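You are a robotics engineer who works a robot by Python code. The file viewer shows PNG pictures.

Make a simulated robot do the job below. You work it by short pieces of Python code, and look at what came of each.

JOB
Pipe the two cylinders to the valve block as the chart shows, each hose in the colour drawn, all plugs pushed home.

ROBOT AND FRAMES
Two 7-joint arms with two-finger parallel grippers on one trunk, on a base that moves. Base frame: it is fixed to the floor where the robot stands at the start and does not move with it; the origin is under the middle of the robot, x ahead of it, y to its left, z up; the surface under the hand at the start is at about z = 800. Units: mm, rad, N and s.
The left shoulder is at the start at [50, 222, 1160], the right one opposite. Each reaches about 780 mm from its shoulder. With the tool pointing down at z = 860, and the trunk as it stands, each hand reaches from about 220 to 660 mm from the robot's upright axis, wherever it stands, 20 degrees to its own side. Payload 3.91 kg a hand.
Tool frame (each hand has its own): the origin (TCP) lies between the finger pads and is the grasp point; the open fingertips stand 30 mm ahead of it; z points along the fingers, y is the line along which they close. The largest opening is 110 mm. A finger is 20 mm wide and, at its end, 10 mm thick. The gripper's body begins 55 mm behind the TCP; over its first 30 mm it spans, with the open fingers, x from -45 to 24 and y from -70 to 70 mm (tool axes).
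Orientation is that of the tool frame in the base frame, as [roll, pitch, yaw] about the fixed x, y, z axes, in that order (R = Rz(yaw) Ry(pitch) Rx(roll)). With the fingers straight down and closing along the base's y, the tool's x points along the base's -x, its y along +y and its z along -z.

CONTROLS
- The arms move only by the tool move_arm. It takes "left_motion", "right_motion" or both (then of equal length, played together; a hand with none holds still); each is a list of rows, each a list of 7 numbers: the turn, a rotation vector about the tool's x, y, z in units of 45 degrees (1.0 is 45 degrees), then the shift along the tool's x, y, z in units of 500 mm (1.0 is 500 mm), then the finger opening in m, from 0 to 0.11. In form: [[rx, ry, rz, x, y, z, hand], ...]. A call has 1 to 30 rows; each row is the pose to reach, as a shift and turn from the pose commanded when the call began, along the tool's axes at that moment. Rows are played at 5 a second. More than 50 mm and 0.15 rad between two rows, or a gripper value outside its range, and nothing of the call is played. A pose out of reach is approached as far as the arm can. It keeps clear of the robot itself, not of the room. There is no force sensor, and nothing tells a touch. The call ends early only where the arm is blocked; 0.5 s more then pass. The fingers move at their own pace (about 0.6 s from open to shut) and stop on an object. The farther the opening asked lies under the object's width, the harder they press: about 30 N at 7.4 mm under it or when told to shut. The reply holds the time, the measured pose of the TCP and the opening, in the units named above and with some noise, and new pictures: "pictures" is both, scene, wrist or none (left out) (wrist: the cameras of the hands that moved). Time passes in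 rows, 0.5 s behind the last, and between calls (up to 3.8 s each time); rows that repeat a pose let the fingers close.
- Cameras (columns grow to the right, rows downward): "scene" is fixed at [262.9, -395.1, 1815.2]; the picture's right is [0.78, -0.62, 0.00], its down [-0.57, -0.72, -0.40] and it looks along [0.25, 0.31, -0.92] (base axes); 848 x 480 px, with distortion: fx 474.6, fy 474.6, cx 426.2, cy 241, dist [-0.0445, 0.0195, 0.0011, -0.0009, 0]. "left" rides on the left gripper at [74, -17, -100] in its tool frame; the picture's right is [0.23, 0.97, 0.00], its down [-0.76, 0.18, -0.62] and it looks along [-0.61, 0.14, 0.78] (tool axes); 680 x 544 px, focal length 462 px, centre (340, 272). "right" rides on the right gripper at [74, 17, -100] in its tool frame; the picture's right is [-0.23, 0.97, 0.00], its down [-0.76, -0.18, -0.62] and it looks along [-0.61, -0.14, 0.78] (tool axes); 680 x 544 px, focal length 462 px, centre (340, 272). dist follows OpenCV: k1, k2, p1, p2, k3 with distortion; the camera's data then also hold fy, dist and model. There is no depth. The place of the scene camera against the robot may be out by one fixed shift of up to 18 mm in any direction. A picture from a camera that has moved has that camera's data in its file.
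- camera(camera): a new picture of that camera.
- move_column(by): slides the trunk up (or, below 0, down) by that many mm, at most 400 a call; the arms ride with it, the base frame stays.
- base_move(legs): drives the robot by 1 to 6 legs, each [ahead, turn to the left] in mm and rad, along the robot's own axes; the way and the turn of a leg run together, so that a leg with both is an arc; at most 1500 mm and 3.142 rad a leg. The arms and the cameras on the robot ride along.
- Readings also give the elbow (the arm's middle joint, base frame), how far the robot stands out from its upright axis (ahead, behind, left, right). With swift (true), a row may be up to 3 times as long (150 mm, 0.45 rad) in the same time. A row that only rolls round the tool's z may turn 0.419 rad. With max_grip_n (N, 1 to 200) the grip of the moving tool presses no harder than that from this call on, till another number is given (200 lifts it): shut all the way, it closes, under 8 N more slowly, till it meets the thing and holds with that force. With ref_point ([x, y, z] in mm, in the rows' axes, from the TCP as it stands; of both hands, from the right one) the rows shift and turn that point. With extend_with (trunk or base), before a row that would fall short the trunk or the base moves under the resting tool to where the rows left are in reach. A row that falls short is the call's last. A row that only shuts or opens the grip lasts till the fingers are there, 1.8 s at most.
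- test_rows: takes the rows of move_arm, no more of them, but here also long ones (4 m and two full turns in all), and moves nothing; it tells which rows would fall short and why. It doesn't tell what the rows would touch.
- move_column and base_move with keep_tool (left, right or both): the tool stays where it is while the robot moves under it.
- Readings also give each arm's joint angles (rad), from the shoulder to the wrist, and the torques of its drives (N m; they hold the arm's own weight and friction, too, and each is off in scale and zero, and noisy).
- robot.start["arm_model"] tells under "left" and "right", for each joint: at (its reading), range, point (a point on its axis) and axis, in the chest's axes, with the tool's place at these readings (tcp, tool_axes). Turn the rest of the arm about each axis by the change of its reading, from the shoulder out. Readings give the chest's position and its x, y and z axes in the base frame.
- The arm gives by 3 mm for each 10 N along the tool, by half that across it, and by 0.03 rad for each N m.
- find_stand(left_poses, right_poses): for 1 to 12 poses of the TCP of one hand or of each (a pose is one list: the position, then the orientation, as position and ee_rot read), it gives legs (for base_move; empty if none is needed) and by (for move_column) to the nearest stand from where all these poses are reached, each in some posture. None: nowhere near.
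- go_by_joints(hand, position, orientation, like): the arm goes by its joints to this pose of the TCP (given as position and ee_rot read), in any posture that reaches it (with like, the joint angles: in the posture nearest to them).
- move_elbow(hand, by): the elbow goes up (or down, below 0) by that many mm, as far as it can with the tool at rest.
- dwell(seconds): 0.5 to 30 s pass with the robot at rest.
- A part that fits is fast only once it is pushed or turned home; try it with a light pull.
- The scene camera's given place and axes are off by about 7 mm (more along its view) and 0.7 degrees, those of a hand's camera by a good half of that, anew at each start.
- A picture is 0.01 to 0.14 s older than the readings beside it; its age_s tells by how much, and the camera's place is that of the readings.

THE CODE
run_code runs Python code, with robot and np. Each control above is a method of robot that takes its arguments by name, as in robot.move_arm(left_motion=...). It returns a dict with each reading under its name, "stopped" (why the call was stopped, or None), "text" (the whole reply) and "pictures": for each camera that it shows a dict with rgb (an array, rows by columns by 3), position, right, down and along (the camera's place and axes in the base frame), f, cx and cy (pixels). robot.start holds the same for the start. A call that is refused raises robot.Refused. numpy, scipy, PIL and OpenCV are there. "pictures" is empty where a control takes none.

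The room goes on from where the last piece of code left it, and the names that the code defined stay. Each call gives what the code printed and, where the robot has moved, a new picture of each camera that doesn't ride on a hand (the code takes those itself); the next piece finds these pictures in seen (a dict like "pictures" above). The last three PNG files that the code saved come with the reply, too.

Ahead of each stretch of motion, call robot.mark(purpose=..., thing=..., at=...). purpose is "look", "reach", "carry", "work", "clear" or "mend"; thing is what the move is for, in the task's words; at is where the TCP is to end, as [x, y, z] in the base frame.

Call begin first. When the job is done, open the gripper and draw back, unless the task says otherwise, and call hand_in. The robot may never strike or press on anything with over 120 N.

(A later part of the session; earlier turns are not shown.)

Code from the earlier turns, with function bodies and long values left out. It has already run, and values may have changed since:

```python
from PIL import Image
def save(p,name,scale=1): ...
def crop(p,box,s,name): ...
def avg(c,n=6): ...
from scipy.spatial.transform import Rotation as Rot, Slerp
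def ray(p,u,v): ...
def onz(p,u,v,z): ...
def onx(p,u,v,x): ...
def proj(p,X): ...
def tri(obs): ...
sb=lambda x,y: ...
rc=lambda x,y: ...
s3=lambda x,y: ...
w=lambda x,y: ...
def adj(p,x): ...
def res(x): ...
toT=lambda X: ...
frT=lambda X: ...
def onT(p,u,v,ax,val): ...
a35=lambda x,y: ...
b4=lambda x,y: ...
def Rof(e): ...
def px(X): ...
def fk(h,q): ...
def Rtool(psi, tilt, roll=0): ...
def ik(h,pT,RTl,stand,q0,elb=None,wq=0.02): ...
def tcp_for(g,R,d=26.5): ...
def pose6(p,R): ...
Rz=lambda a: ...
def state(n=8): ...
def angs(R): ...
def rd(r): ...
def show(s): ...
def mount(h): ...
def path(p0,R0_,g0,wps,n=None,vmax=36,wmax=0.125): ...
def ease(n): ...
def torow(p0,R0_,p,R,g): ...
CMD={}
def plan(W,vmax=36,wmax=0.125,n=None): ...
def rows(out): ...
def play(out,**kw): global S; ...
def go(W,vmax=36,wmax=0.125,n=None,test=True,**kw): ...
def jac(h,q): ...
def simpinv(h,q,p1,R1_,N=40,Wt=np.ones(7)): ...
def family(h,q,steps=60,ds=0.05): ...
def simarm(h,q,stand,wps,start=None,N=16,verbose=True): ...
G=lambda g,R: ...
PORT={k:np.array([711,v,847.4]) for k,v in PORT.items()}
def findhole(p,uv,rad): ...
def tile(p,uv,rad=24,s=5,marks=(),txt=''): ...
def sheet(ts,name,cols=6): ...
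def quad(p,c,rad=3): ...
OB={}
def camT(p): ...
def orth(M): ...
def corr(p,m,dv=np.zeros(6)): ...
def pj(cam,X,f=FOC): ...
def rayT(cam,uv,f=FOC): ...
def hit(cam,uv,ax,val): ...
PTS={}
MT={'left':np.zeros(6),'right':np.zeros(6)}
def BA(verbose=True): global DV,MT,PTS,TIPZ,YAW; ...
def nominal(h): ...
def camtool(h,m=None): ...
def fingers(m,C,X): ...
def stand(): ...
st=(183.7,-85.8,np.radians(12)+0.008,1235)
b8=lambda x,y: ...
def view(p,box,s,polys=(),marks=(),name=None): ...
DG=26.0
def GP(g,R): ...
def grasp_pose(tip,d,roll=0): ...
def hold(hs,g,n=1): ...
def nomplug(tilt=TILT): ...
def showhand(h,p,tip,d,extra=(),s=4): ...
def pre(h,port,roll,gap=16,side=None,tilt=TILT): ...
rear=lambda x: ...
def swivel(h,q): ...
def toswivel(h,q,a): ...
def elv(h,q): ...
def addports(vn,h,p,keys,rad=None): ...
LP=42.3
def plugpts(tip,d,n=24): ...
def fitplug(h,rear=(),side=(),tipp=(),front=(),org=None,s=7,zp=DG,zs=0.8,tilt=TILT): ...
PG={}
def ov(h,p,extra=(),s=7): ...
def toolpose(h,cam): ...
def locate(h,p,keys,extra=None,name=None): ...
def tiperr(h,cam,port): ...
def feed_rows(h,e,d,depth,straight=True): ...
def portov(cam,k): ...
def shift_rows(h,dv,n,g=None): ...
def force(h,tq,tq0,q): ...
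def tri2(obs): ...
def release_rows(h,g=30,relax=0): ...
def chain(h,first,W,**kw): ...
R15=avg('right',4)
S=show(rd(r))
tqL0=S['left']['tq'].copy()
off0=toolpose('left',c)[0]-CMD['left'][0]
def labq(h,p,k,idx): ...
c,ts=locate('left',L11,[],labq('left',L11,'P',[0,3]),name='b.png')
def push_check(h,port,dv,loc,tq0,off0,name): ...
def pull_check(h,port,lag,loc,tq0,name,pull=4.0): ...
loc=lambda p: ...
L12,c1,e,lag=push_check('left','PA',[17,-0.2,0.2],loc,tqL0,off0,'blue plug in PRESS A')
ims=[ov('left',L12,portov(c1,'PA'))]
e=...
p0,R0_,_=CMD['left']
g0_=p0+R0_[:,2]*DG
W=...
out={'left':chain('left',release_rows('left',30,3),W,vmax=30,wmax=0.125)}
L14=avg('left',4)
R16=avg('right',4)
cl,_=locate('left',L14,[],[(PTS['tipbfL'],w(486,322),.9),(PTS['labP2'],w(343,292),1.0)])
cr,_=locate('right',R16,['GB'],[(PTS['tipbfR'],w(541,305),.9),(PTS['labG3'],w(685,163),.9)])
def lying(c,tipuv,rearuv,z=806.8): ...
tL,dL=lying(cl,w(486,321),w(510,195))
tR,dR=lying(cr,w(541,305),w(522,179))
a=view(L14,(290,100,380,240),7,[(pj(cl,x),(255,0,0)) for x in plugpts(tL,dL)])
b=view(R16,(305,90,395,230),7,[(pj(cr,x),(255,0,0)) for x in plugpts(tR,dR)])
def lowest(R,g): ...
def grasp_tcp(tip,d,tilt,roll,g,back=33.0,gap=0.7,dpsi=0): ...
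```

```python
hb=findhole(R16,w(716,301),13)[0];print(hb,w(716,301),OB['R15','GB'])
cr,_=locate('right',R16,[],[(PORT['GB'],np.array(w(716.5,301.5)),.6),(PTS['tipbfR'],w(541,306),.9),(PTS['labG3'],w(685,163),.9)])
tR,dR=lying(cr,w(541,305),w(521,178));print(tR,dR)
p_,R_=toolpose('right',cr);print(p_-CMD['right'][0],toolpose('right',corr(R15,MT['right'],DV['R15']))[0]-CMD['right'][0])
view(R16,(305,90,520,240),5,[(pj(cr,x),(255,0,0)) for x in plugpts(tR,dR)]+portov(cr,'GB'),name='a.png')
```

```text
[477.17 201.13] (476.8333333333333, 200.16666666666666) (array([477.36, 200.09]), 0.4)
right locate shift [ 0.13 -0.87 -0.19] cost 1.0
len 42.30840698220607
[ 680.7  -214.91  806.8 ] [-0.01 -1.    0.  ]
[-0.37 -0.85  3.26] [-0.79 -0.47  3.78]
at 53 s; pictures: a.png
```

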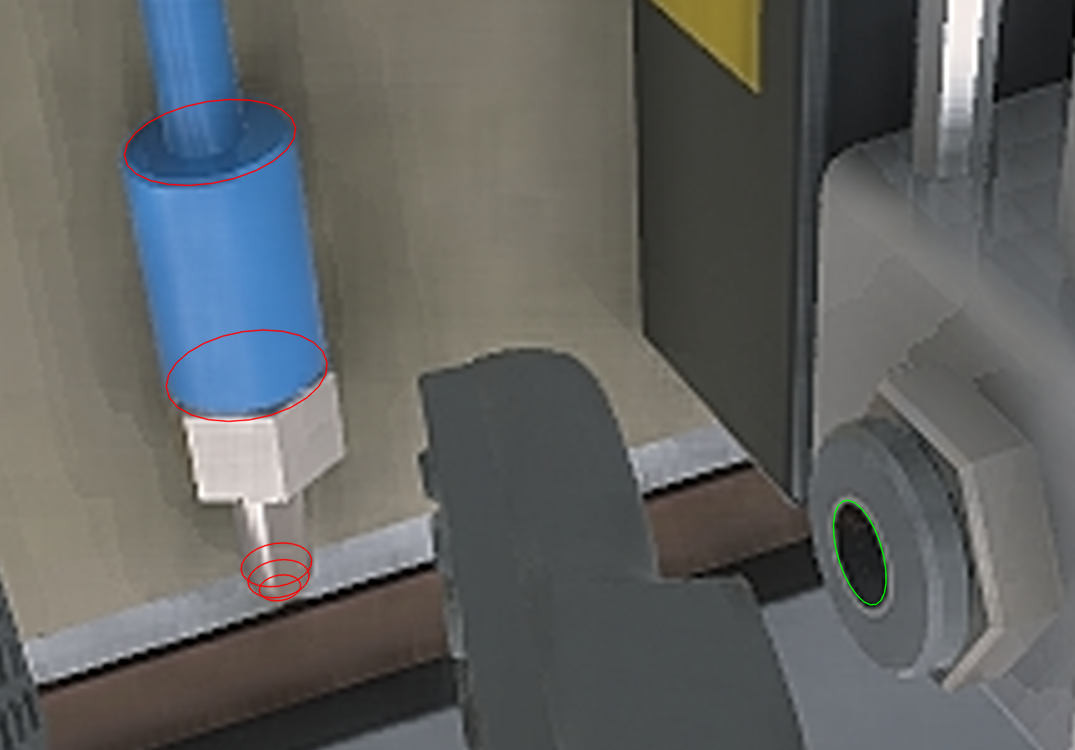

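```python
def rebase(h,off):
    p,R,g=CMD[h];CMD[h]=(p+np.array(off,float),R,g)
rebase('left',[1.2,0.8,-2.2]);rebase('right',[-0.5,-0.5,2.8])
GL=grasp_tcp(tL,dL,5,-7,22);GR=grasp_tcp(tR,dR,5,8,22)
def descend(Gp,g=22,up=16):
    p,R,dg=Gp;return [(p-R[:,2]*up,R,g+2),(p,R,g)]
WL,WR=descend(GL),descend(GR)
simarm('left',S['left']['q'],st,[x[:2] for x in WL],N=5);simarm('right',S['right']['q'],st,[x[:2] for x in WR],N=5)
robot.mark(purpose='reach',thing='second blue hose, both plugs',at=list(map(float,frT(GL[0]))))
r=go({'left':WL,'right':WR},vmax=11,wmax=0.06);show(S)
L15=avg('left',4);R17=avg('right',4)
def incmd(h,t,d): return CMD[h][1].T@(t-CMD[h][0]),CMD[h][1].T@d
PG['left']=incmd('left',tL,dL);PG['right']=incmd('right',tR,dR)
Image.fromarray(np.hstack([ov('left',L15),ov('right',R17)])).save('a.png')
for h,p in (('left',L15),('right',R17)): print(h,S[h]['p']-CMD[h][0],toolpose(h,corr(p,MT[h]))[0]-CMD[h][0])
```

```text
left q [ 0.63 -0.18  0.21  1.08 -0.31 -1.54  1.27] el [ 379.  135. 1009.] margin 0.19 j2 rmin 273 elbow v 122..135
  right q [ 0.31 -0.08 -0.07  1.55 -0.18 -1.75  1.85] el [ 382. -245.  958.] margin 0.17 j6 rmin 245 elbow v -249..-243
left p [678.57 235.94 833.4 ] psi,tilt,roll [90.56  4.85 -7.06] g 22.8 el [ 381.  135. 1009.] q [ 0.63 -0.18  0.21  1.08 -0.31 -1.54  1.26]
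right p [ 676.53 -179.16  833.1 ] psi,tilt,roll [-90.57   4.91   7.57] g 22.9 el [ 380. -247.  957.] q [ 0.31 -0.08 -0.07  1.54 -0.18 -1.75  1.84]
chest [ 183.    -85.62 1235.  ] base [162.1, -125.5, 0.012] t 54.9 stopped None
left [ 0.45  0.07 -0.1 ] [ 1.68 -0.32 -0.32]
right [-0.71  0.34 -0.62] [ 0.64 -0.04  0.56]
at 55 s; pictures: scene, a.png
```

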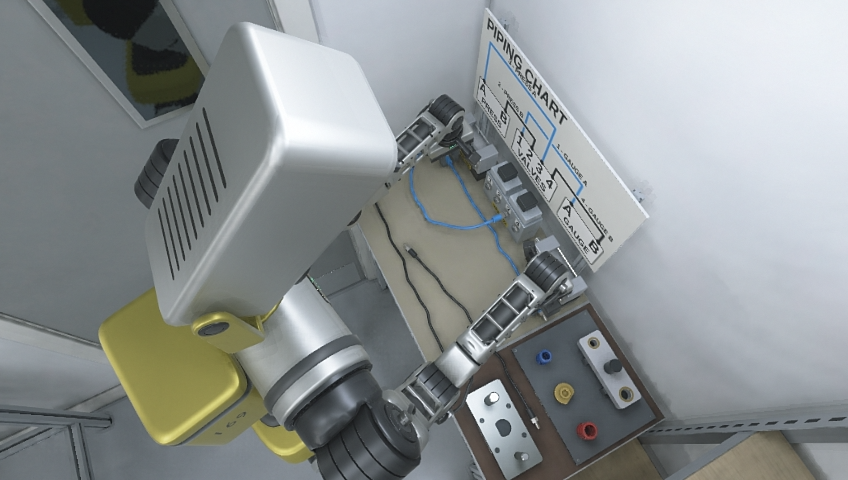

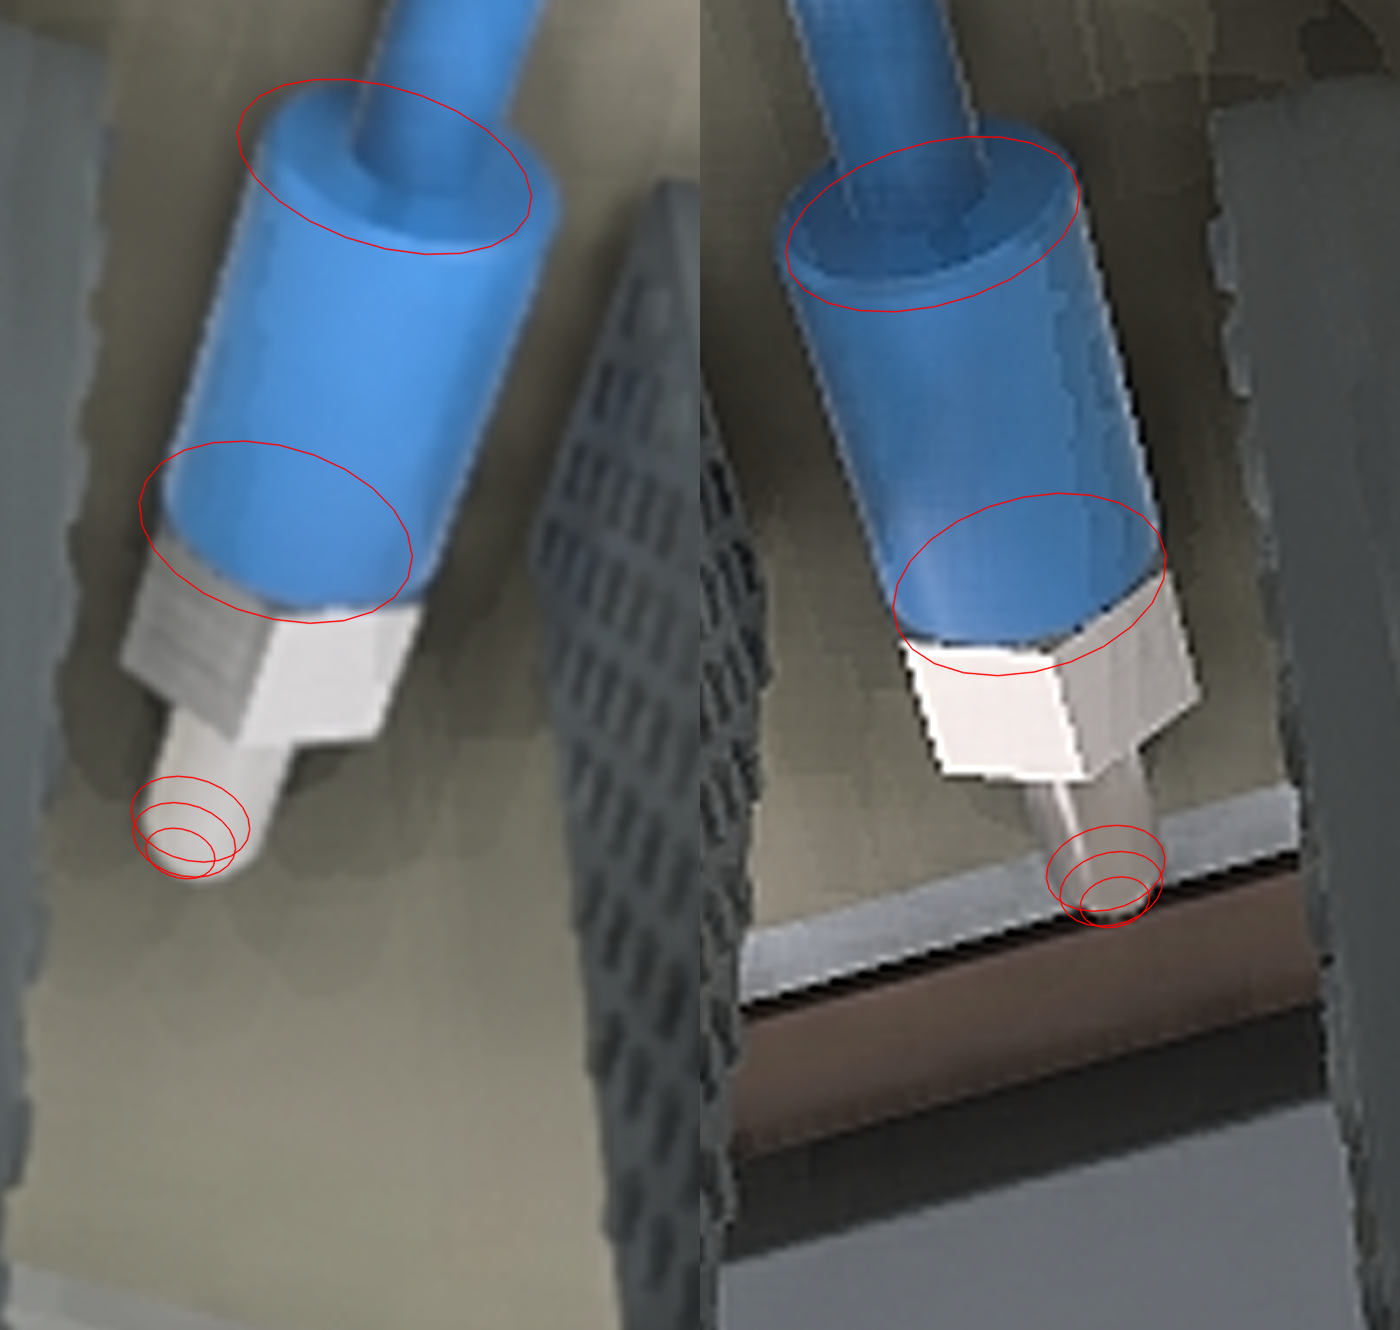

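```python
DG=27.2;BACK=33.0
WL=[GP((672,228,826),Rtool(82,8,-10)),GP((662,170,852),Rtool(42,12,-8)),pre('left','1',-5,gap=15,side=6.5,tilt=5)]
WR=[GP((672,-172,826),Rtool(-82,8,12)),GP((662,-128,852),Rtool(-42,12,12)),pre('right','GA',6,gap=15,side=-4.5,tilt=5)]
for h,W in (('left',WL),('right',WR)):
    for k in (1,2,3): q=simarm(h,S[h]['q'],st,W[:k],N=8)
r=hold(['left','right'],0);print(S['left']['g'],S['right']['g'])
if 11.5<S['left']['g']<15 and 11.5<S['right']['g']<15:
    robot.mark(purpose='carry',thing='second blue hose to valve port 1 and GAUGE A',at=list(map(float,frT(WL[-1][0]))))
    ok=elv('left',simarm('left',S['left']['q'],st,WL,N=8,verbose=False))[1]<200
    if ok: r=go({'left':[(*x,0) for x in WL],'right':[(*x,0) for x in WR]},vmax=26,wmax=0.12);show(S)
L16=avg('left',5);R18=avg('right',5)
Image.fromarray(np.hstack([view(L16,(300,150,400,340),7),view(R18,(310,150,410,340),7)])).save('a.png')
Image.fromarray(np.hstack([L16['rgb'],R18['rgb']])).save('b.png')
```

```text
left q [ 0.53 -0.2   0.15  1.29 -0.3  -1.58  1.13] el [357. 123. 993.] margin 0.20 j2 rmin 271 elbow v 123..133
  left q [ 0.44 -0.16 -0.06  1.49 -0.13 -1.68  0.6 ] el [335. 125. 978.] margin 0.20 j2 rmin 258 elbow v 120..129
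  left q [ 0.56 -0.14 -0.23  1.33  0.09 -1.81  0.08] el [363. 135. 996.] margin 0.19 j6 rmin 258 elbow v 120..135
  right q [ 0.25 -0.06 -0.16  1.68 -0.21 -1.76  1.77] el [ 367. -251.  953.] margin 0.25 j6 rmin 247 elbow v -251..-245
  right q [ 0.26  0.05 -0.34  1.79 -0.01 -1.77  1.31] el [ 376. -280.  953.] margin 0.22 j6 rmin 247 elbow v -280..-246
  right q [ 0.47  0.1  -0.47  1.59  0.34 -1.83  0.74] el [ 432. -280.  979.] margin 0.18 j6 rmin 246 elbow v -288..-247
12.5 12.8
left p [658.71 105.25 884.8 ] psi,tilt,roll [-0.03  5.18 -5.28] g 12.6 el [360. 139. 996.] q [ 0.56 -0.13 -0.24  1.34  0.11 -1.81  0.09]
right p [657.26 -83.68 880.5 ] psi,tilt,roll [-0.04  4.96  6.26] g 12.8 el [ 432. -281.  979.] q [ 0.47  0.1  -0.46  1.59  0.33 -1.82  0.73]
chest [ 183.53  -85.71 1234.8 ] base [162.1, -125.5, 0.012] t 59.2 stopped None
at 59 s; pictures: scene, a.png, b.png
```

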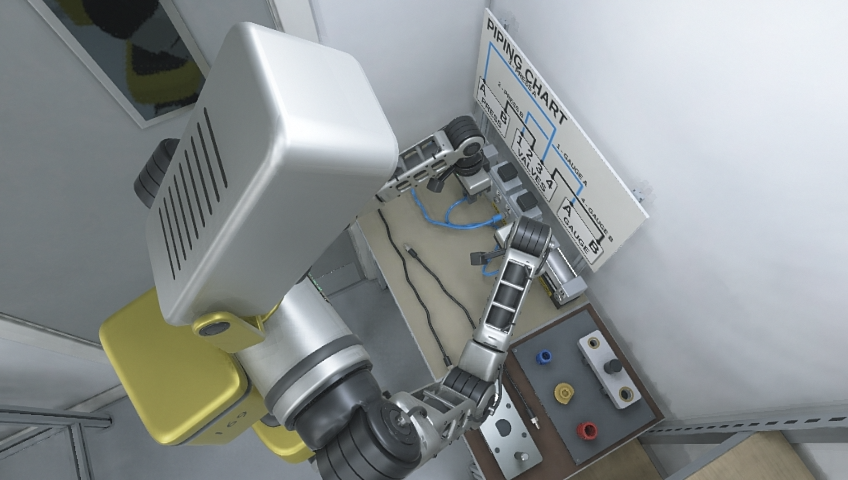

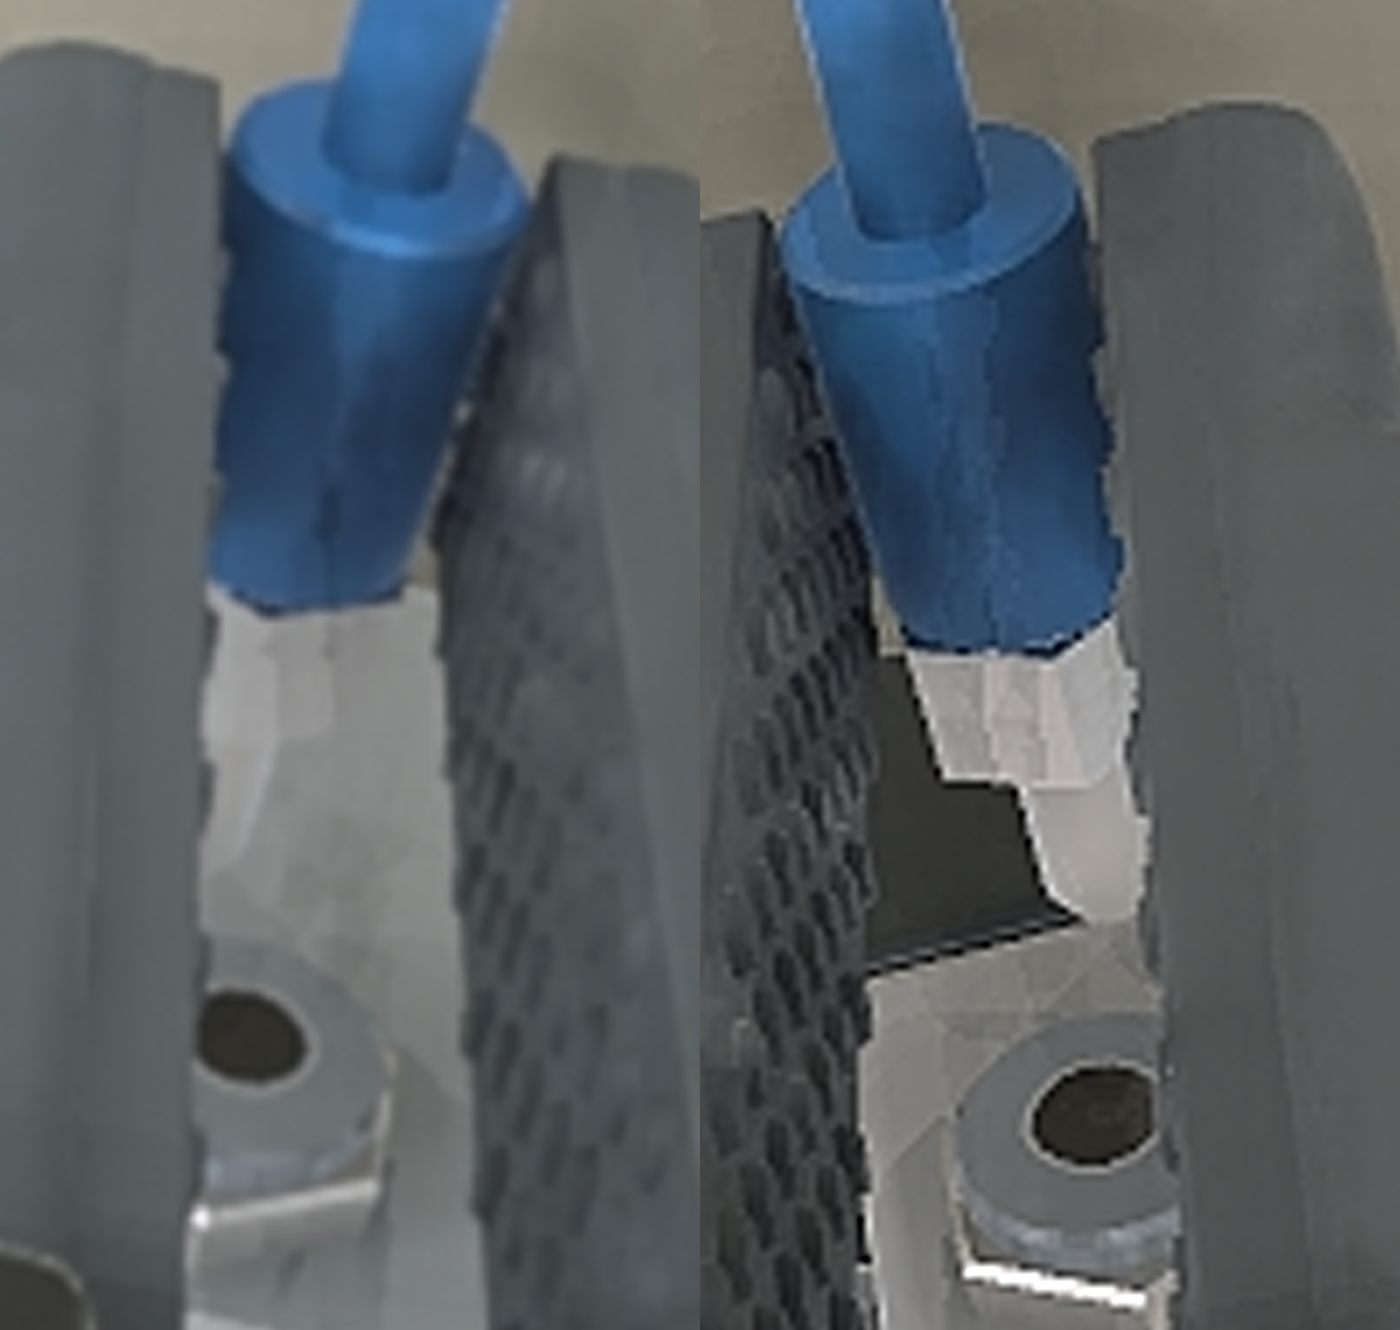

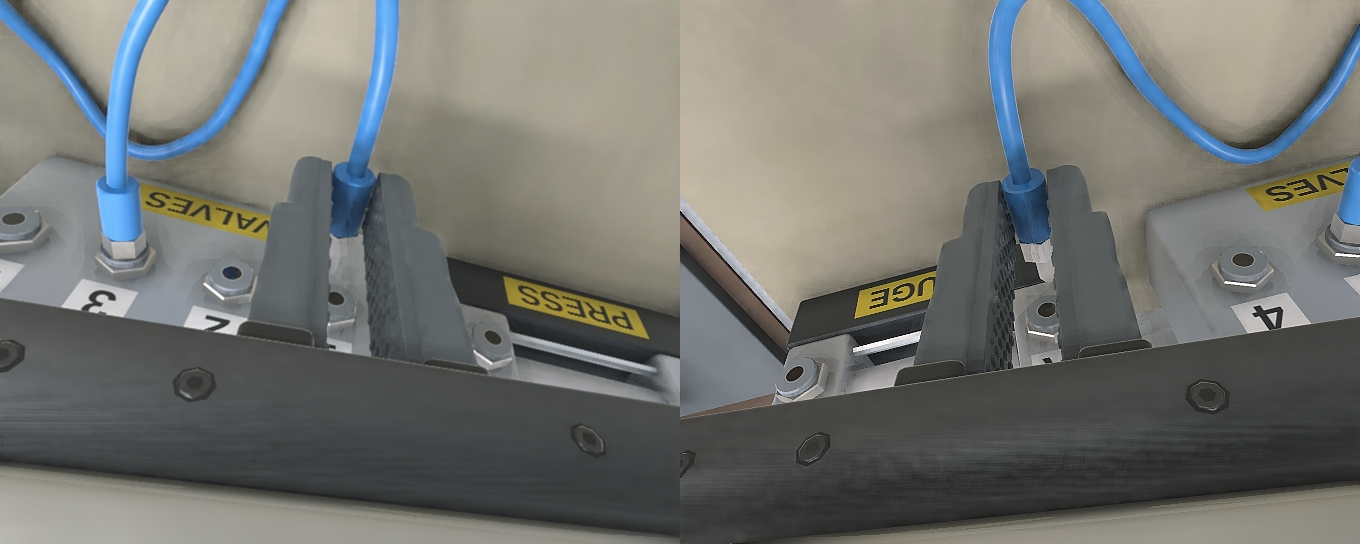

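```python
ts=addports('L16','left',L16,['4','2','PB'])+addports('R18','right',R18,['GB','4'])
OB['L16','1']=(np.array([300+248/7,150+1036/7]),.4);OB['R18','GA']=(np.array([310+397/7,150+1114/7]),.4)
for X,uv,sg in zip(['labP0','labP1','labP2','labP3'],*list(zip(*labq('left',L16,'P',[0,1,2,3])))[1:]): OB['L16',X]=(uv,.7)
sheet(ts,'b.png',5);BA()
PG['left']=fitplug('left',rear=[(230,140),(245,185),(300,228),(380,255),(450,255),(510,228),(525,200),(495,145),(320,80),(265,95)],side=[(500,290),(455,430),(410,565)],tipp=[(277,760),(262,810),(243,850),(215,872)],zp=27,tilt=5)
PG['right']=fitplug('right',rear=[(80,245),(100,285),(180,303),(270,290),(345,245),(380,190),(365,148),(310,122),(110,190)],side=[(100,315),(145,470),(190,610)],tipp=[(322,800),(340,880),(370,912),(410,922),(440,905)],zp=27.4,tilt=5)
cl=corr(L16,MT['left'],DV['L16']);cr=corr(R18,MT['right'],DV['R18'])
eL,dL=tiperr('left',cl,'1');eR,dR=tiperr('right',cr,'GA')
Image.fromarray(np.hstack([ov('left',L16,portov(cl,'1')),ov('right',R18,portov(cr,'GA'))])).save('a.png')
view(L16,(80,150,170,290),8,[(pj(cl,x),(255,0,0)) for x in plugpts(PORT['3']+[14.2,0,0],[1,0,0])],name='c.png')
```

```text
Traceback (most recent call last):
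  File "code54", line 1, in <module>
    ts=addports('L16','left',L16,['4','2','PB'])+addports('R18','right',R18,['GB','4'])
       ~~~~~~~~^^^^^^^^^^^^^^^^^^^^^^^^^^^^^^^^^
  File "code37", line 6, in addports
    f=findhole(p,uv,rr)[0];f=findhole(p,f,rr)[0];OB[vn,k]=(f,.35);ts.append(tile(p,f,20,5,[(f,(255,0,0)),(uv,(0,255,0))],vn+' '+k))
      ~~~~~~~~~~~~~~~~~^^^
TypeError: 'NoneType' object is not subscriptable
at 59 s; pictures: none, as the robot has not moved
```

```python
ts=addports('L16','left',L16,['2','PB'])+addports('R18','right',R18,['GB','4'])
f=findhole(L16,(14,218),13)[0];OB['L16','4']=(f,.5);ts.append(tile(L16,f,20,5,[(f,(255,0,0))]))
OB['L16','1']=(np.array([300+248/7,150+1036/7]),.4);OB['R18','GA']=(np.array([310+397/7,150+1114/7]),.4)
for i,(X,uv,sg) in enumerate(labq('left',L16,'P',[0,1,2,3])): OB['L16','labP%d'%i]=(uv,.7)
sheet(ts,'b.png',5);BA()
PG['left']=fitplug('left',rear=[(230,140),(245,185),(300,228),(380,255),(450,255),(510,228),(525,200),(495,145),(320,80),(265,95)],side=[(500,290),(455,430),(410,565)],tipp=[(277,760),(262,810),(243,850),(215,872)],zp=27,tilt=5)
PG['right']=fitplug('right',rear=[(80,245),(100,285),(180,303),(270,290),(345,245),(380,190),(365,148),(310,122),(110,190)],side=[(100,315),(145,470),(190,610)],tipp=[(322,800),(340,880),(370,912),(410,922),(440,905)],zp=27.4,tilt=5)
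cl=corr(L16,MT['left'],DV['L16']);cr=corr(R18,MT['right'],DV['R18'])
eL,dL=tiperr('left',cl,'1');eR,dR=tiperr('right',cr,'GA')
Image.fromarray(np.hstack([ov('left',L16,portov(cl,'1')),ov('right',R18,portov(cr,'GA'))])).save('a.png')
view(L16,(80,150,170,290),8,[(pj(cl,x),(255,0,0)) for x in plugpts(PORT['3']+[14.2,0,0],[1,0,0])[3:]],name='c.png')
```

```text
cost 42.83832481362694 n 196
left [-2.75  1.75  3.79] [-0.36  0.05 -0.2 ] sd [0.35 0.53 0.6 ] [0.14 0.12 0.07]
right [-1.77  0.42  3.46] [ 0.11 -0.47 -0.1 ] sd [0.26 0.45 0.59] [0.11 0.09 0.06]
port u 707.89 slope -0.0003 z 855.65 tipz 807.10 sd [0.49 0.   0.75 0.95]
{'1': [707.9, 108.8, 855.7], '2': [707.9, 68.8, 855.7], '3': [707.9, 28.8, 855.6], '4': [707.9, -11.1, 855.7], 'GA': [707.9, -85.4, 855.7], 'GB': [707.9, -187.7, 855.6], 'PA': [707.8, 274.2, 855.6], 'PB': [707.8, 172.4, 855.6], 'fin': [9.8, 0.9, 29.5], 'tipbfL': [681.0, 267.7, 807.0], 'tipbfR': [680.4, -211.5, 807.4], 'tipbnL': [621.0, 265.3, 807.0], 'tipbnR': [636.7, -213.4, 807.1], 'tipkmL': [551.9, 90.4, 807.1], 'tipkmR': [550.8, -389.3, 807.1], 'tipknL': [474.1, 254.9, 807.0], 'tipknR': [449.3, -223.8, 807.1]}
{'L0': [0.4, -0.5, 0.4], 'L1': [0.6, -0.2, 0.4], 'L10': [-0.2, 0.3, 0.1], 'L16': [-0.3, 0.3, 0.8], 'L2': [-0.8, -0.1, 1.1], 'L3': [-0.9, 0.7, 1.0], 'L4': [-0.6, -0.6, -0.2], 'L7': [-0.1, 0.4, 0.6], 'L8': [-0.3, 0.3, 0.2], 'R0': [0.8, -0.3, 0.5], 'R1': [-0.1, 0.0, 0.1], 'R10': [0.5, 0.3, -0.2], 'R15': [-0.2, -0.3, -0.1], 'R18': [1.1, -1.1, -0.8], 'R2': [0.1, 0.1, -1.1], 'R5': [-0.6, -0.1, -0.6], 'R8': [0.3, 0.8, -0.8], 'R9': [0.4, -0.1, -1.7]}
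big [(('L8', 'labP3'), [-0.1, -3.1])]
left tip ahead 33.31 y -0.15 z 27.16 pitch 5.92 yaw 1.01 cost 1.8
right tip ahead 32.00 y 0.11 z 26.35 pitch 5.67 yaw -0.35 cost 4.3
left port-tip [12.68  6.11 -0.83] yaw 1.1 pitch -0.8 tcp-cmd [1.73 0.05 0.79]
right port-tip [14.87 -3.87  0.16] yaw -0.4 pitch -0.8 tcp-cmd [ 0.95 -0.23 -0.92]
at 59 s; pictures: b.png, a.png, c.png
```

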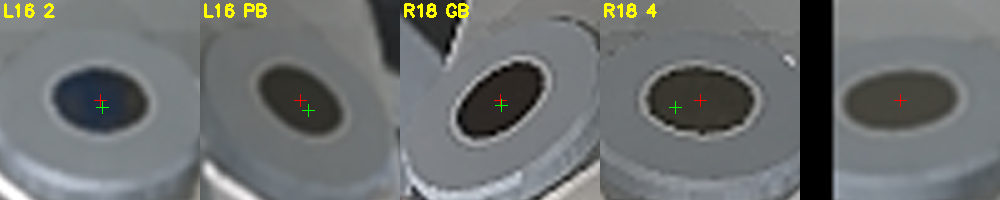

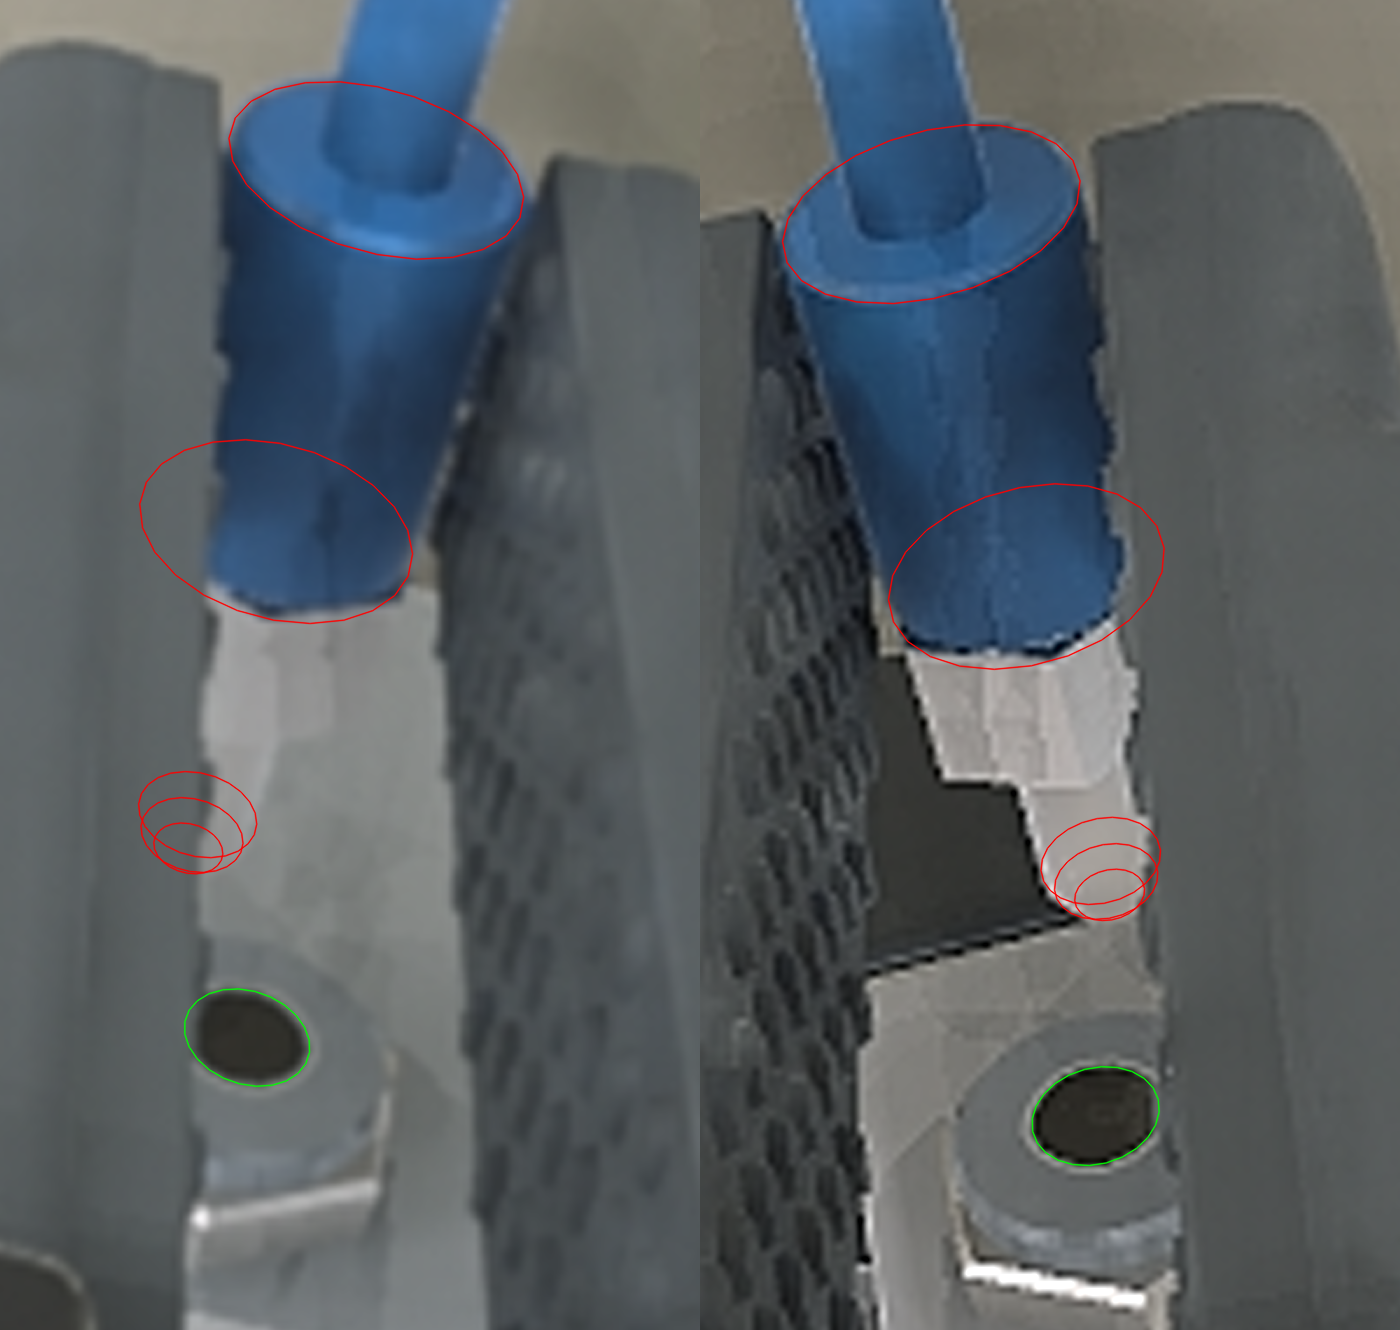

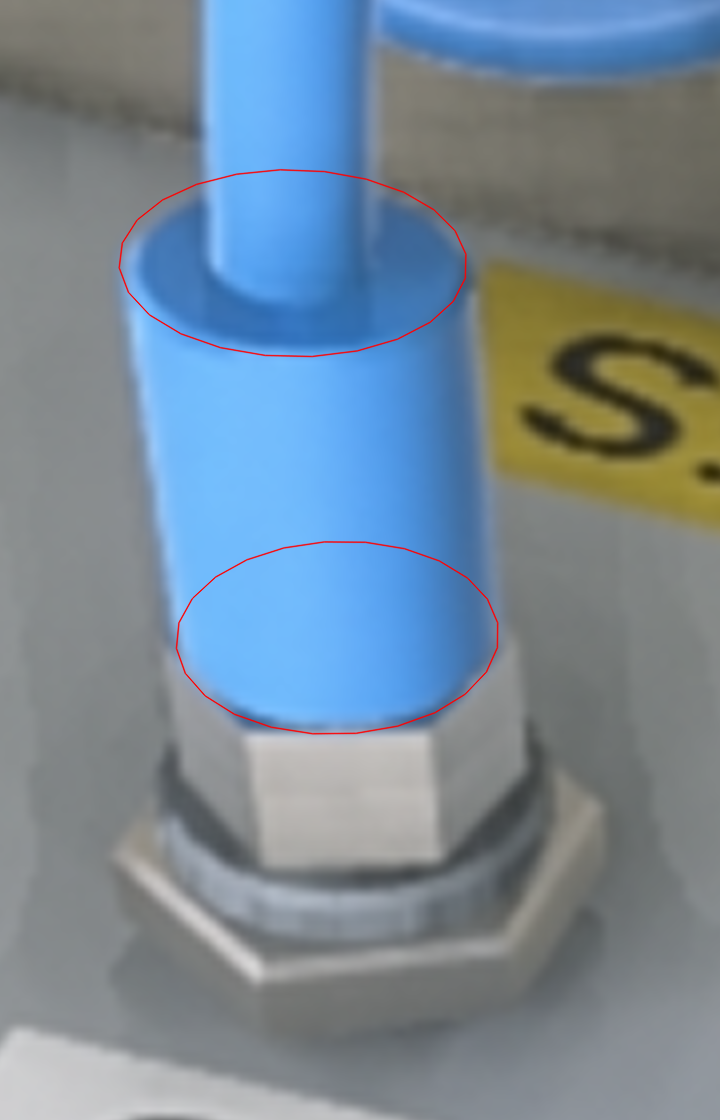

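```python
def feed_rows(h,e,d,depth,n=None,gain=0.6):
    p0,R0_,g=CMD[h];tip0=p0+R0_@PG[h][0]
    rv=np.cross(d,[1,0,0.])*gain
    xs=[];total=e[0]+depth;n=n or max(3,int(np.ceil(total/4.5))+1)
    for s_ in ease(n):
        x=total*s_;k=np.clip(x/max(e[0]-4,2),0,1);k=k*k*(3-2*k)
        R=Rot.from_rotvec(rv*k).as_matrix()@R0_;xs.append((tip0+np.array([x,e[1]*k,e[2]*k])-R@PG[h][0],R,g))
    return xs
TQ={h:S[h]['tq'].copy() for h in CMD};OFF0={'left':toolpose('left',cl)[0]-CMD['left'][0],'right':toolpose('right',cr)[0]-CMD['right'][0]}
out={'left':feed_rows('left',eL,dL,6,6),'right':feed_rows('right',eR,dR,6,6)}
robot.mark(purpose='carry',thing='blue hose plugs into valve port 1 and GAUGE A',at=list(map(float,frT(out['left'][-1][0]))))
r=play(out)
LOC={'left':lambda p:locate('left',p,['2'],labq('left',p,'P',[0,1,2,3]))[0],'right':lambda p:locate('right',p,['4'],labq('right',p,'G',[0,3]))[0]}
PT={'left':'1','right':'GA'}
def look(hs,name='a.png'):
    ims=[];E={};LAG={};global PIC
    PIC={}
    for h in hs:
        p=avg(h,4);PIC[h]=p;c=LOC[h](p);E[h],d=tiperr(h,c,PT[h]);LAG[h]=-(toolpose(h,c)[0]-CMD[h][0]-OFF0[h])[0]
        print('  force',force(h,S[h]['tq'],TQ[h],S[h]['q']),'lag %.1f'%LAG[h],'grip',S[h]['g']);ims.append(ov(h,p,portov(c,PT[h])))
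    Image.fromarray(np.hstack(ims)).save(name);return E,LAG
E,LAG=look(['left','right'])
```

```text
left locate shift [-0.52 -0.27  0.65] cost 1.0
left port-tip [-3.44 -0.21  1.08] yaw 0.8 pitch -1.1 tcp-cmd [-0.49  0.01  0.19]
  force [ 2.03 -1.61  1.16] lag 2.2 grip 12.6
right locate shift [ 0.88  0.27 -0.06] cost 0.4
right port-tip [-4.47 -0.17 -0.21] yaw -0.3 pitch -0.6 tcp-cmd [-0.43  0.19 -0.49]
  force [ 3.51 -0.12 -0.11] lag 1.4 grip 12.8
at 61 s; pictures: scene, a.png
```

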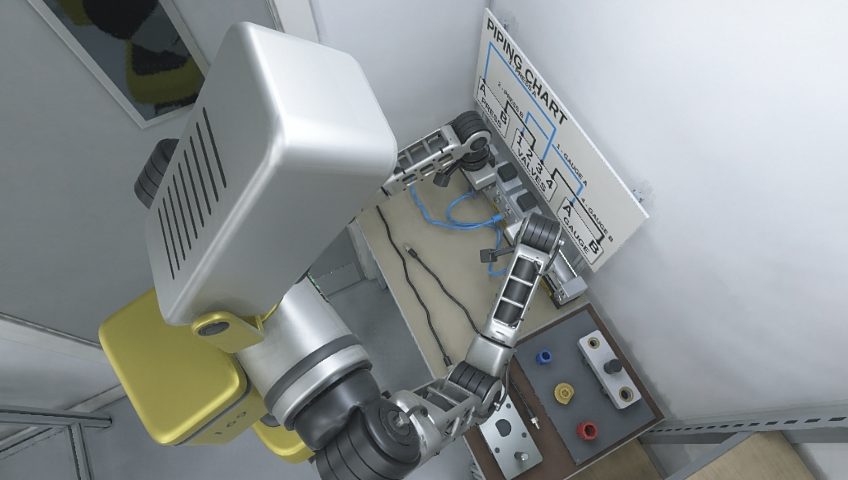

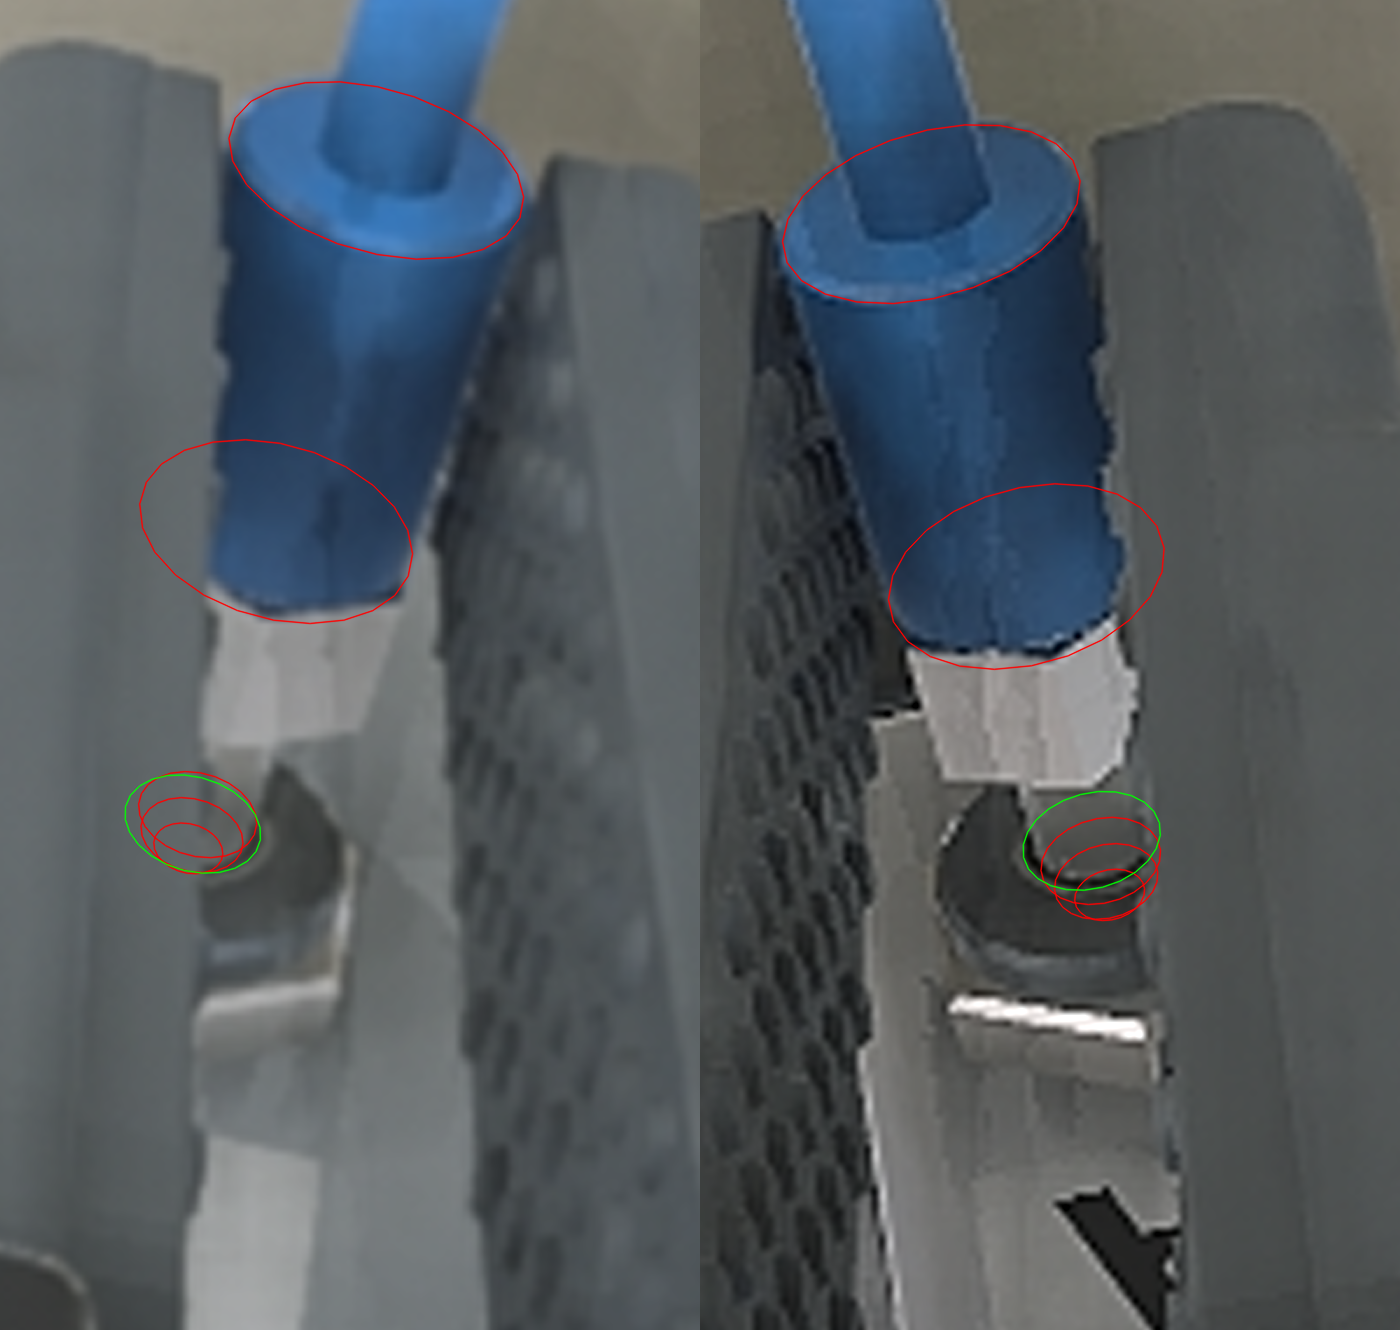

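```python
out={'left':shift_rows('left',[18,0,0],6),'right':shift_rows('right',[17.5,0,0],6)}
robot.mark(purpose='work',thing='push blue plugs home in valve port 1 and GAUGE A',at=list(map(float,frT(out['left'][-1][0]))))
r=play(out);E,LAG=look(['left','right'],'a.png')
if max(E['left'][0],E['right'][0])<-13.6:
    out={h:shift_rows(h,[-(LAG[h]+3.5),0,0],4) for h in ('left','right')}
    robot.mark(purpose='work',thing='light pull on blue plugs in valve port 1 and GAUGE A',at=list(map(float,frT(out['left'][-1][0]))))
    r=play(out);E,LAG=look(['left','right'],'b.png')
show(S);Image.fromarray(np.hstack([PIC['left']['rgb'],PIC['right']['rgb']])).save('c.png')
```

```text
left locate shift [-1.   -1.22  0.85] cost 2.9
left port-tip [-15.47  -0.33   1.2 ] yaw 0.3 pitch -1.6 tcp-cmd [-6.19  0.33  0.38]
  force [21.22 -1.52 -5.44] lag 7.9 grip 12.6
right locate shift [ 1.49  0.78 -0.75] cost 1.6
right port-tip [-14.49  -0.17  -0.22] yaw -0.0 pitch -1.3 tcp-cmd [-7.6   0.04 -0.1 ]
  force [16.9   0.53 -2.56] lag 8.6 grip 12.8
left locate shift [ 0.03 -1.32  1.4 ] cost 3.2
left port-tip [-15.45  -0.34   1.02] yaw 0.6 pitch -0.1 tcp-cmd [ 4.47  0.08 -0.37]
  force [-12.95  -1.46   6.93] lag -2.7 grip 12.6
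right locate shift [ 0.79  0.26 -1.01] cost 0.9
right port-tip [-14.43  -0.14  -0.36] yaw -0.5 pitch -0.1 tcp-cmd [ 3.86  0.25 -0.64]
  force [-4.15 -0.51  0.6 ] lag -2.9 grip 12.8
left p [685.42 111.85 880.7 ] psi,tilt,roll [-0.47  6.04 -4.88] g 12.6 el [ 384.  142. 1009.] q [ 0.64 -0.13 -0.23  1.19  0.12 -1.74  0.07]
right p [687.41 -87.49 882.1 ] psi,tilt,roll [0.05 5.59 5.91] g 12.8 el [ 448. -278.  988.] q [ 0.53  0.1  -0.44  1.49  0.34 -1.78  0.69]
chest [ 187.01  -86.2  1234.1 ] base [162.6, -125.5, 0.012] t 63.1 stopped None
at 63 s; pictures: scene, a.png, b.png, c.png
```

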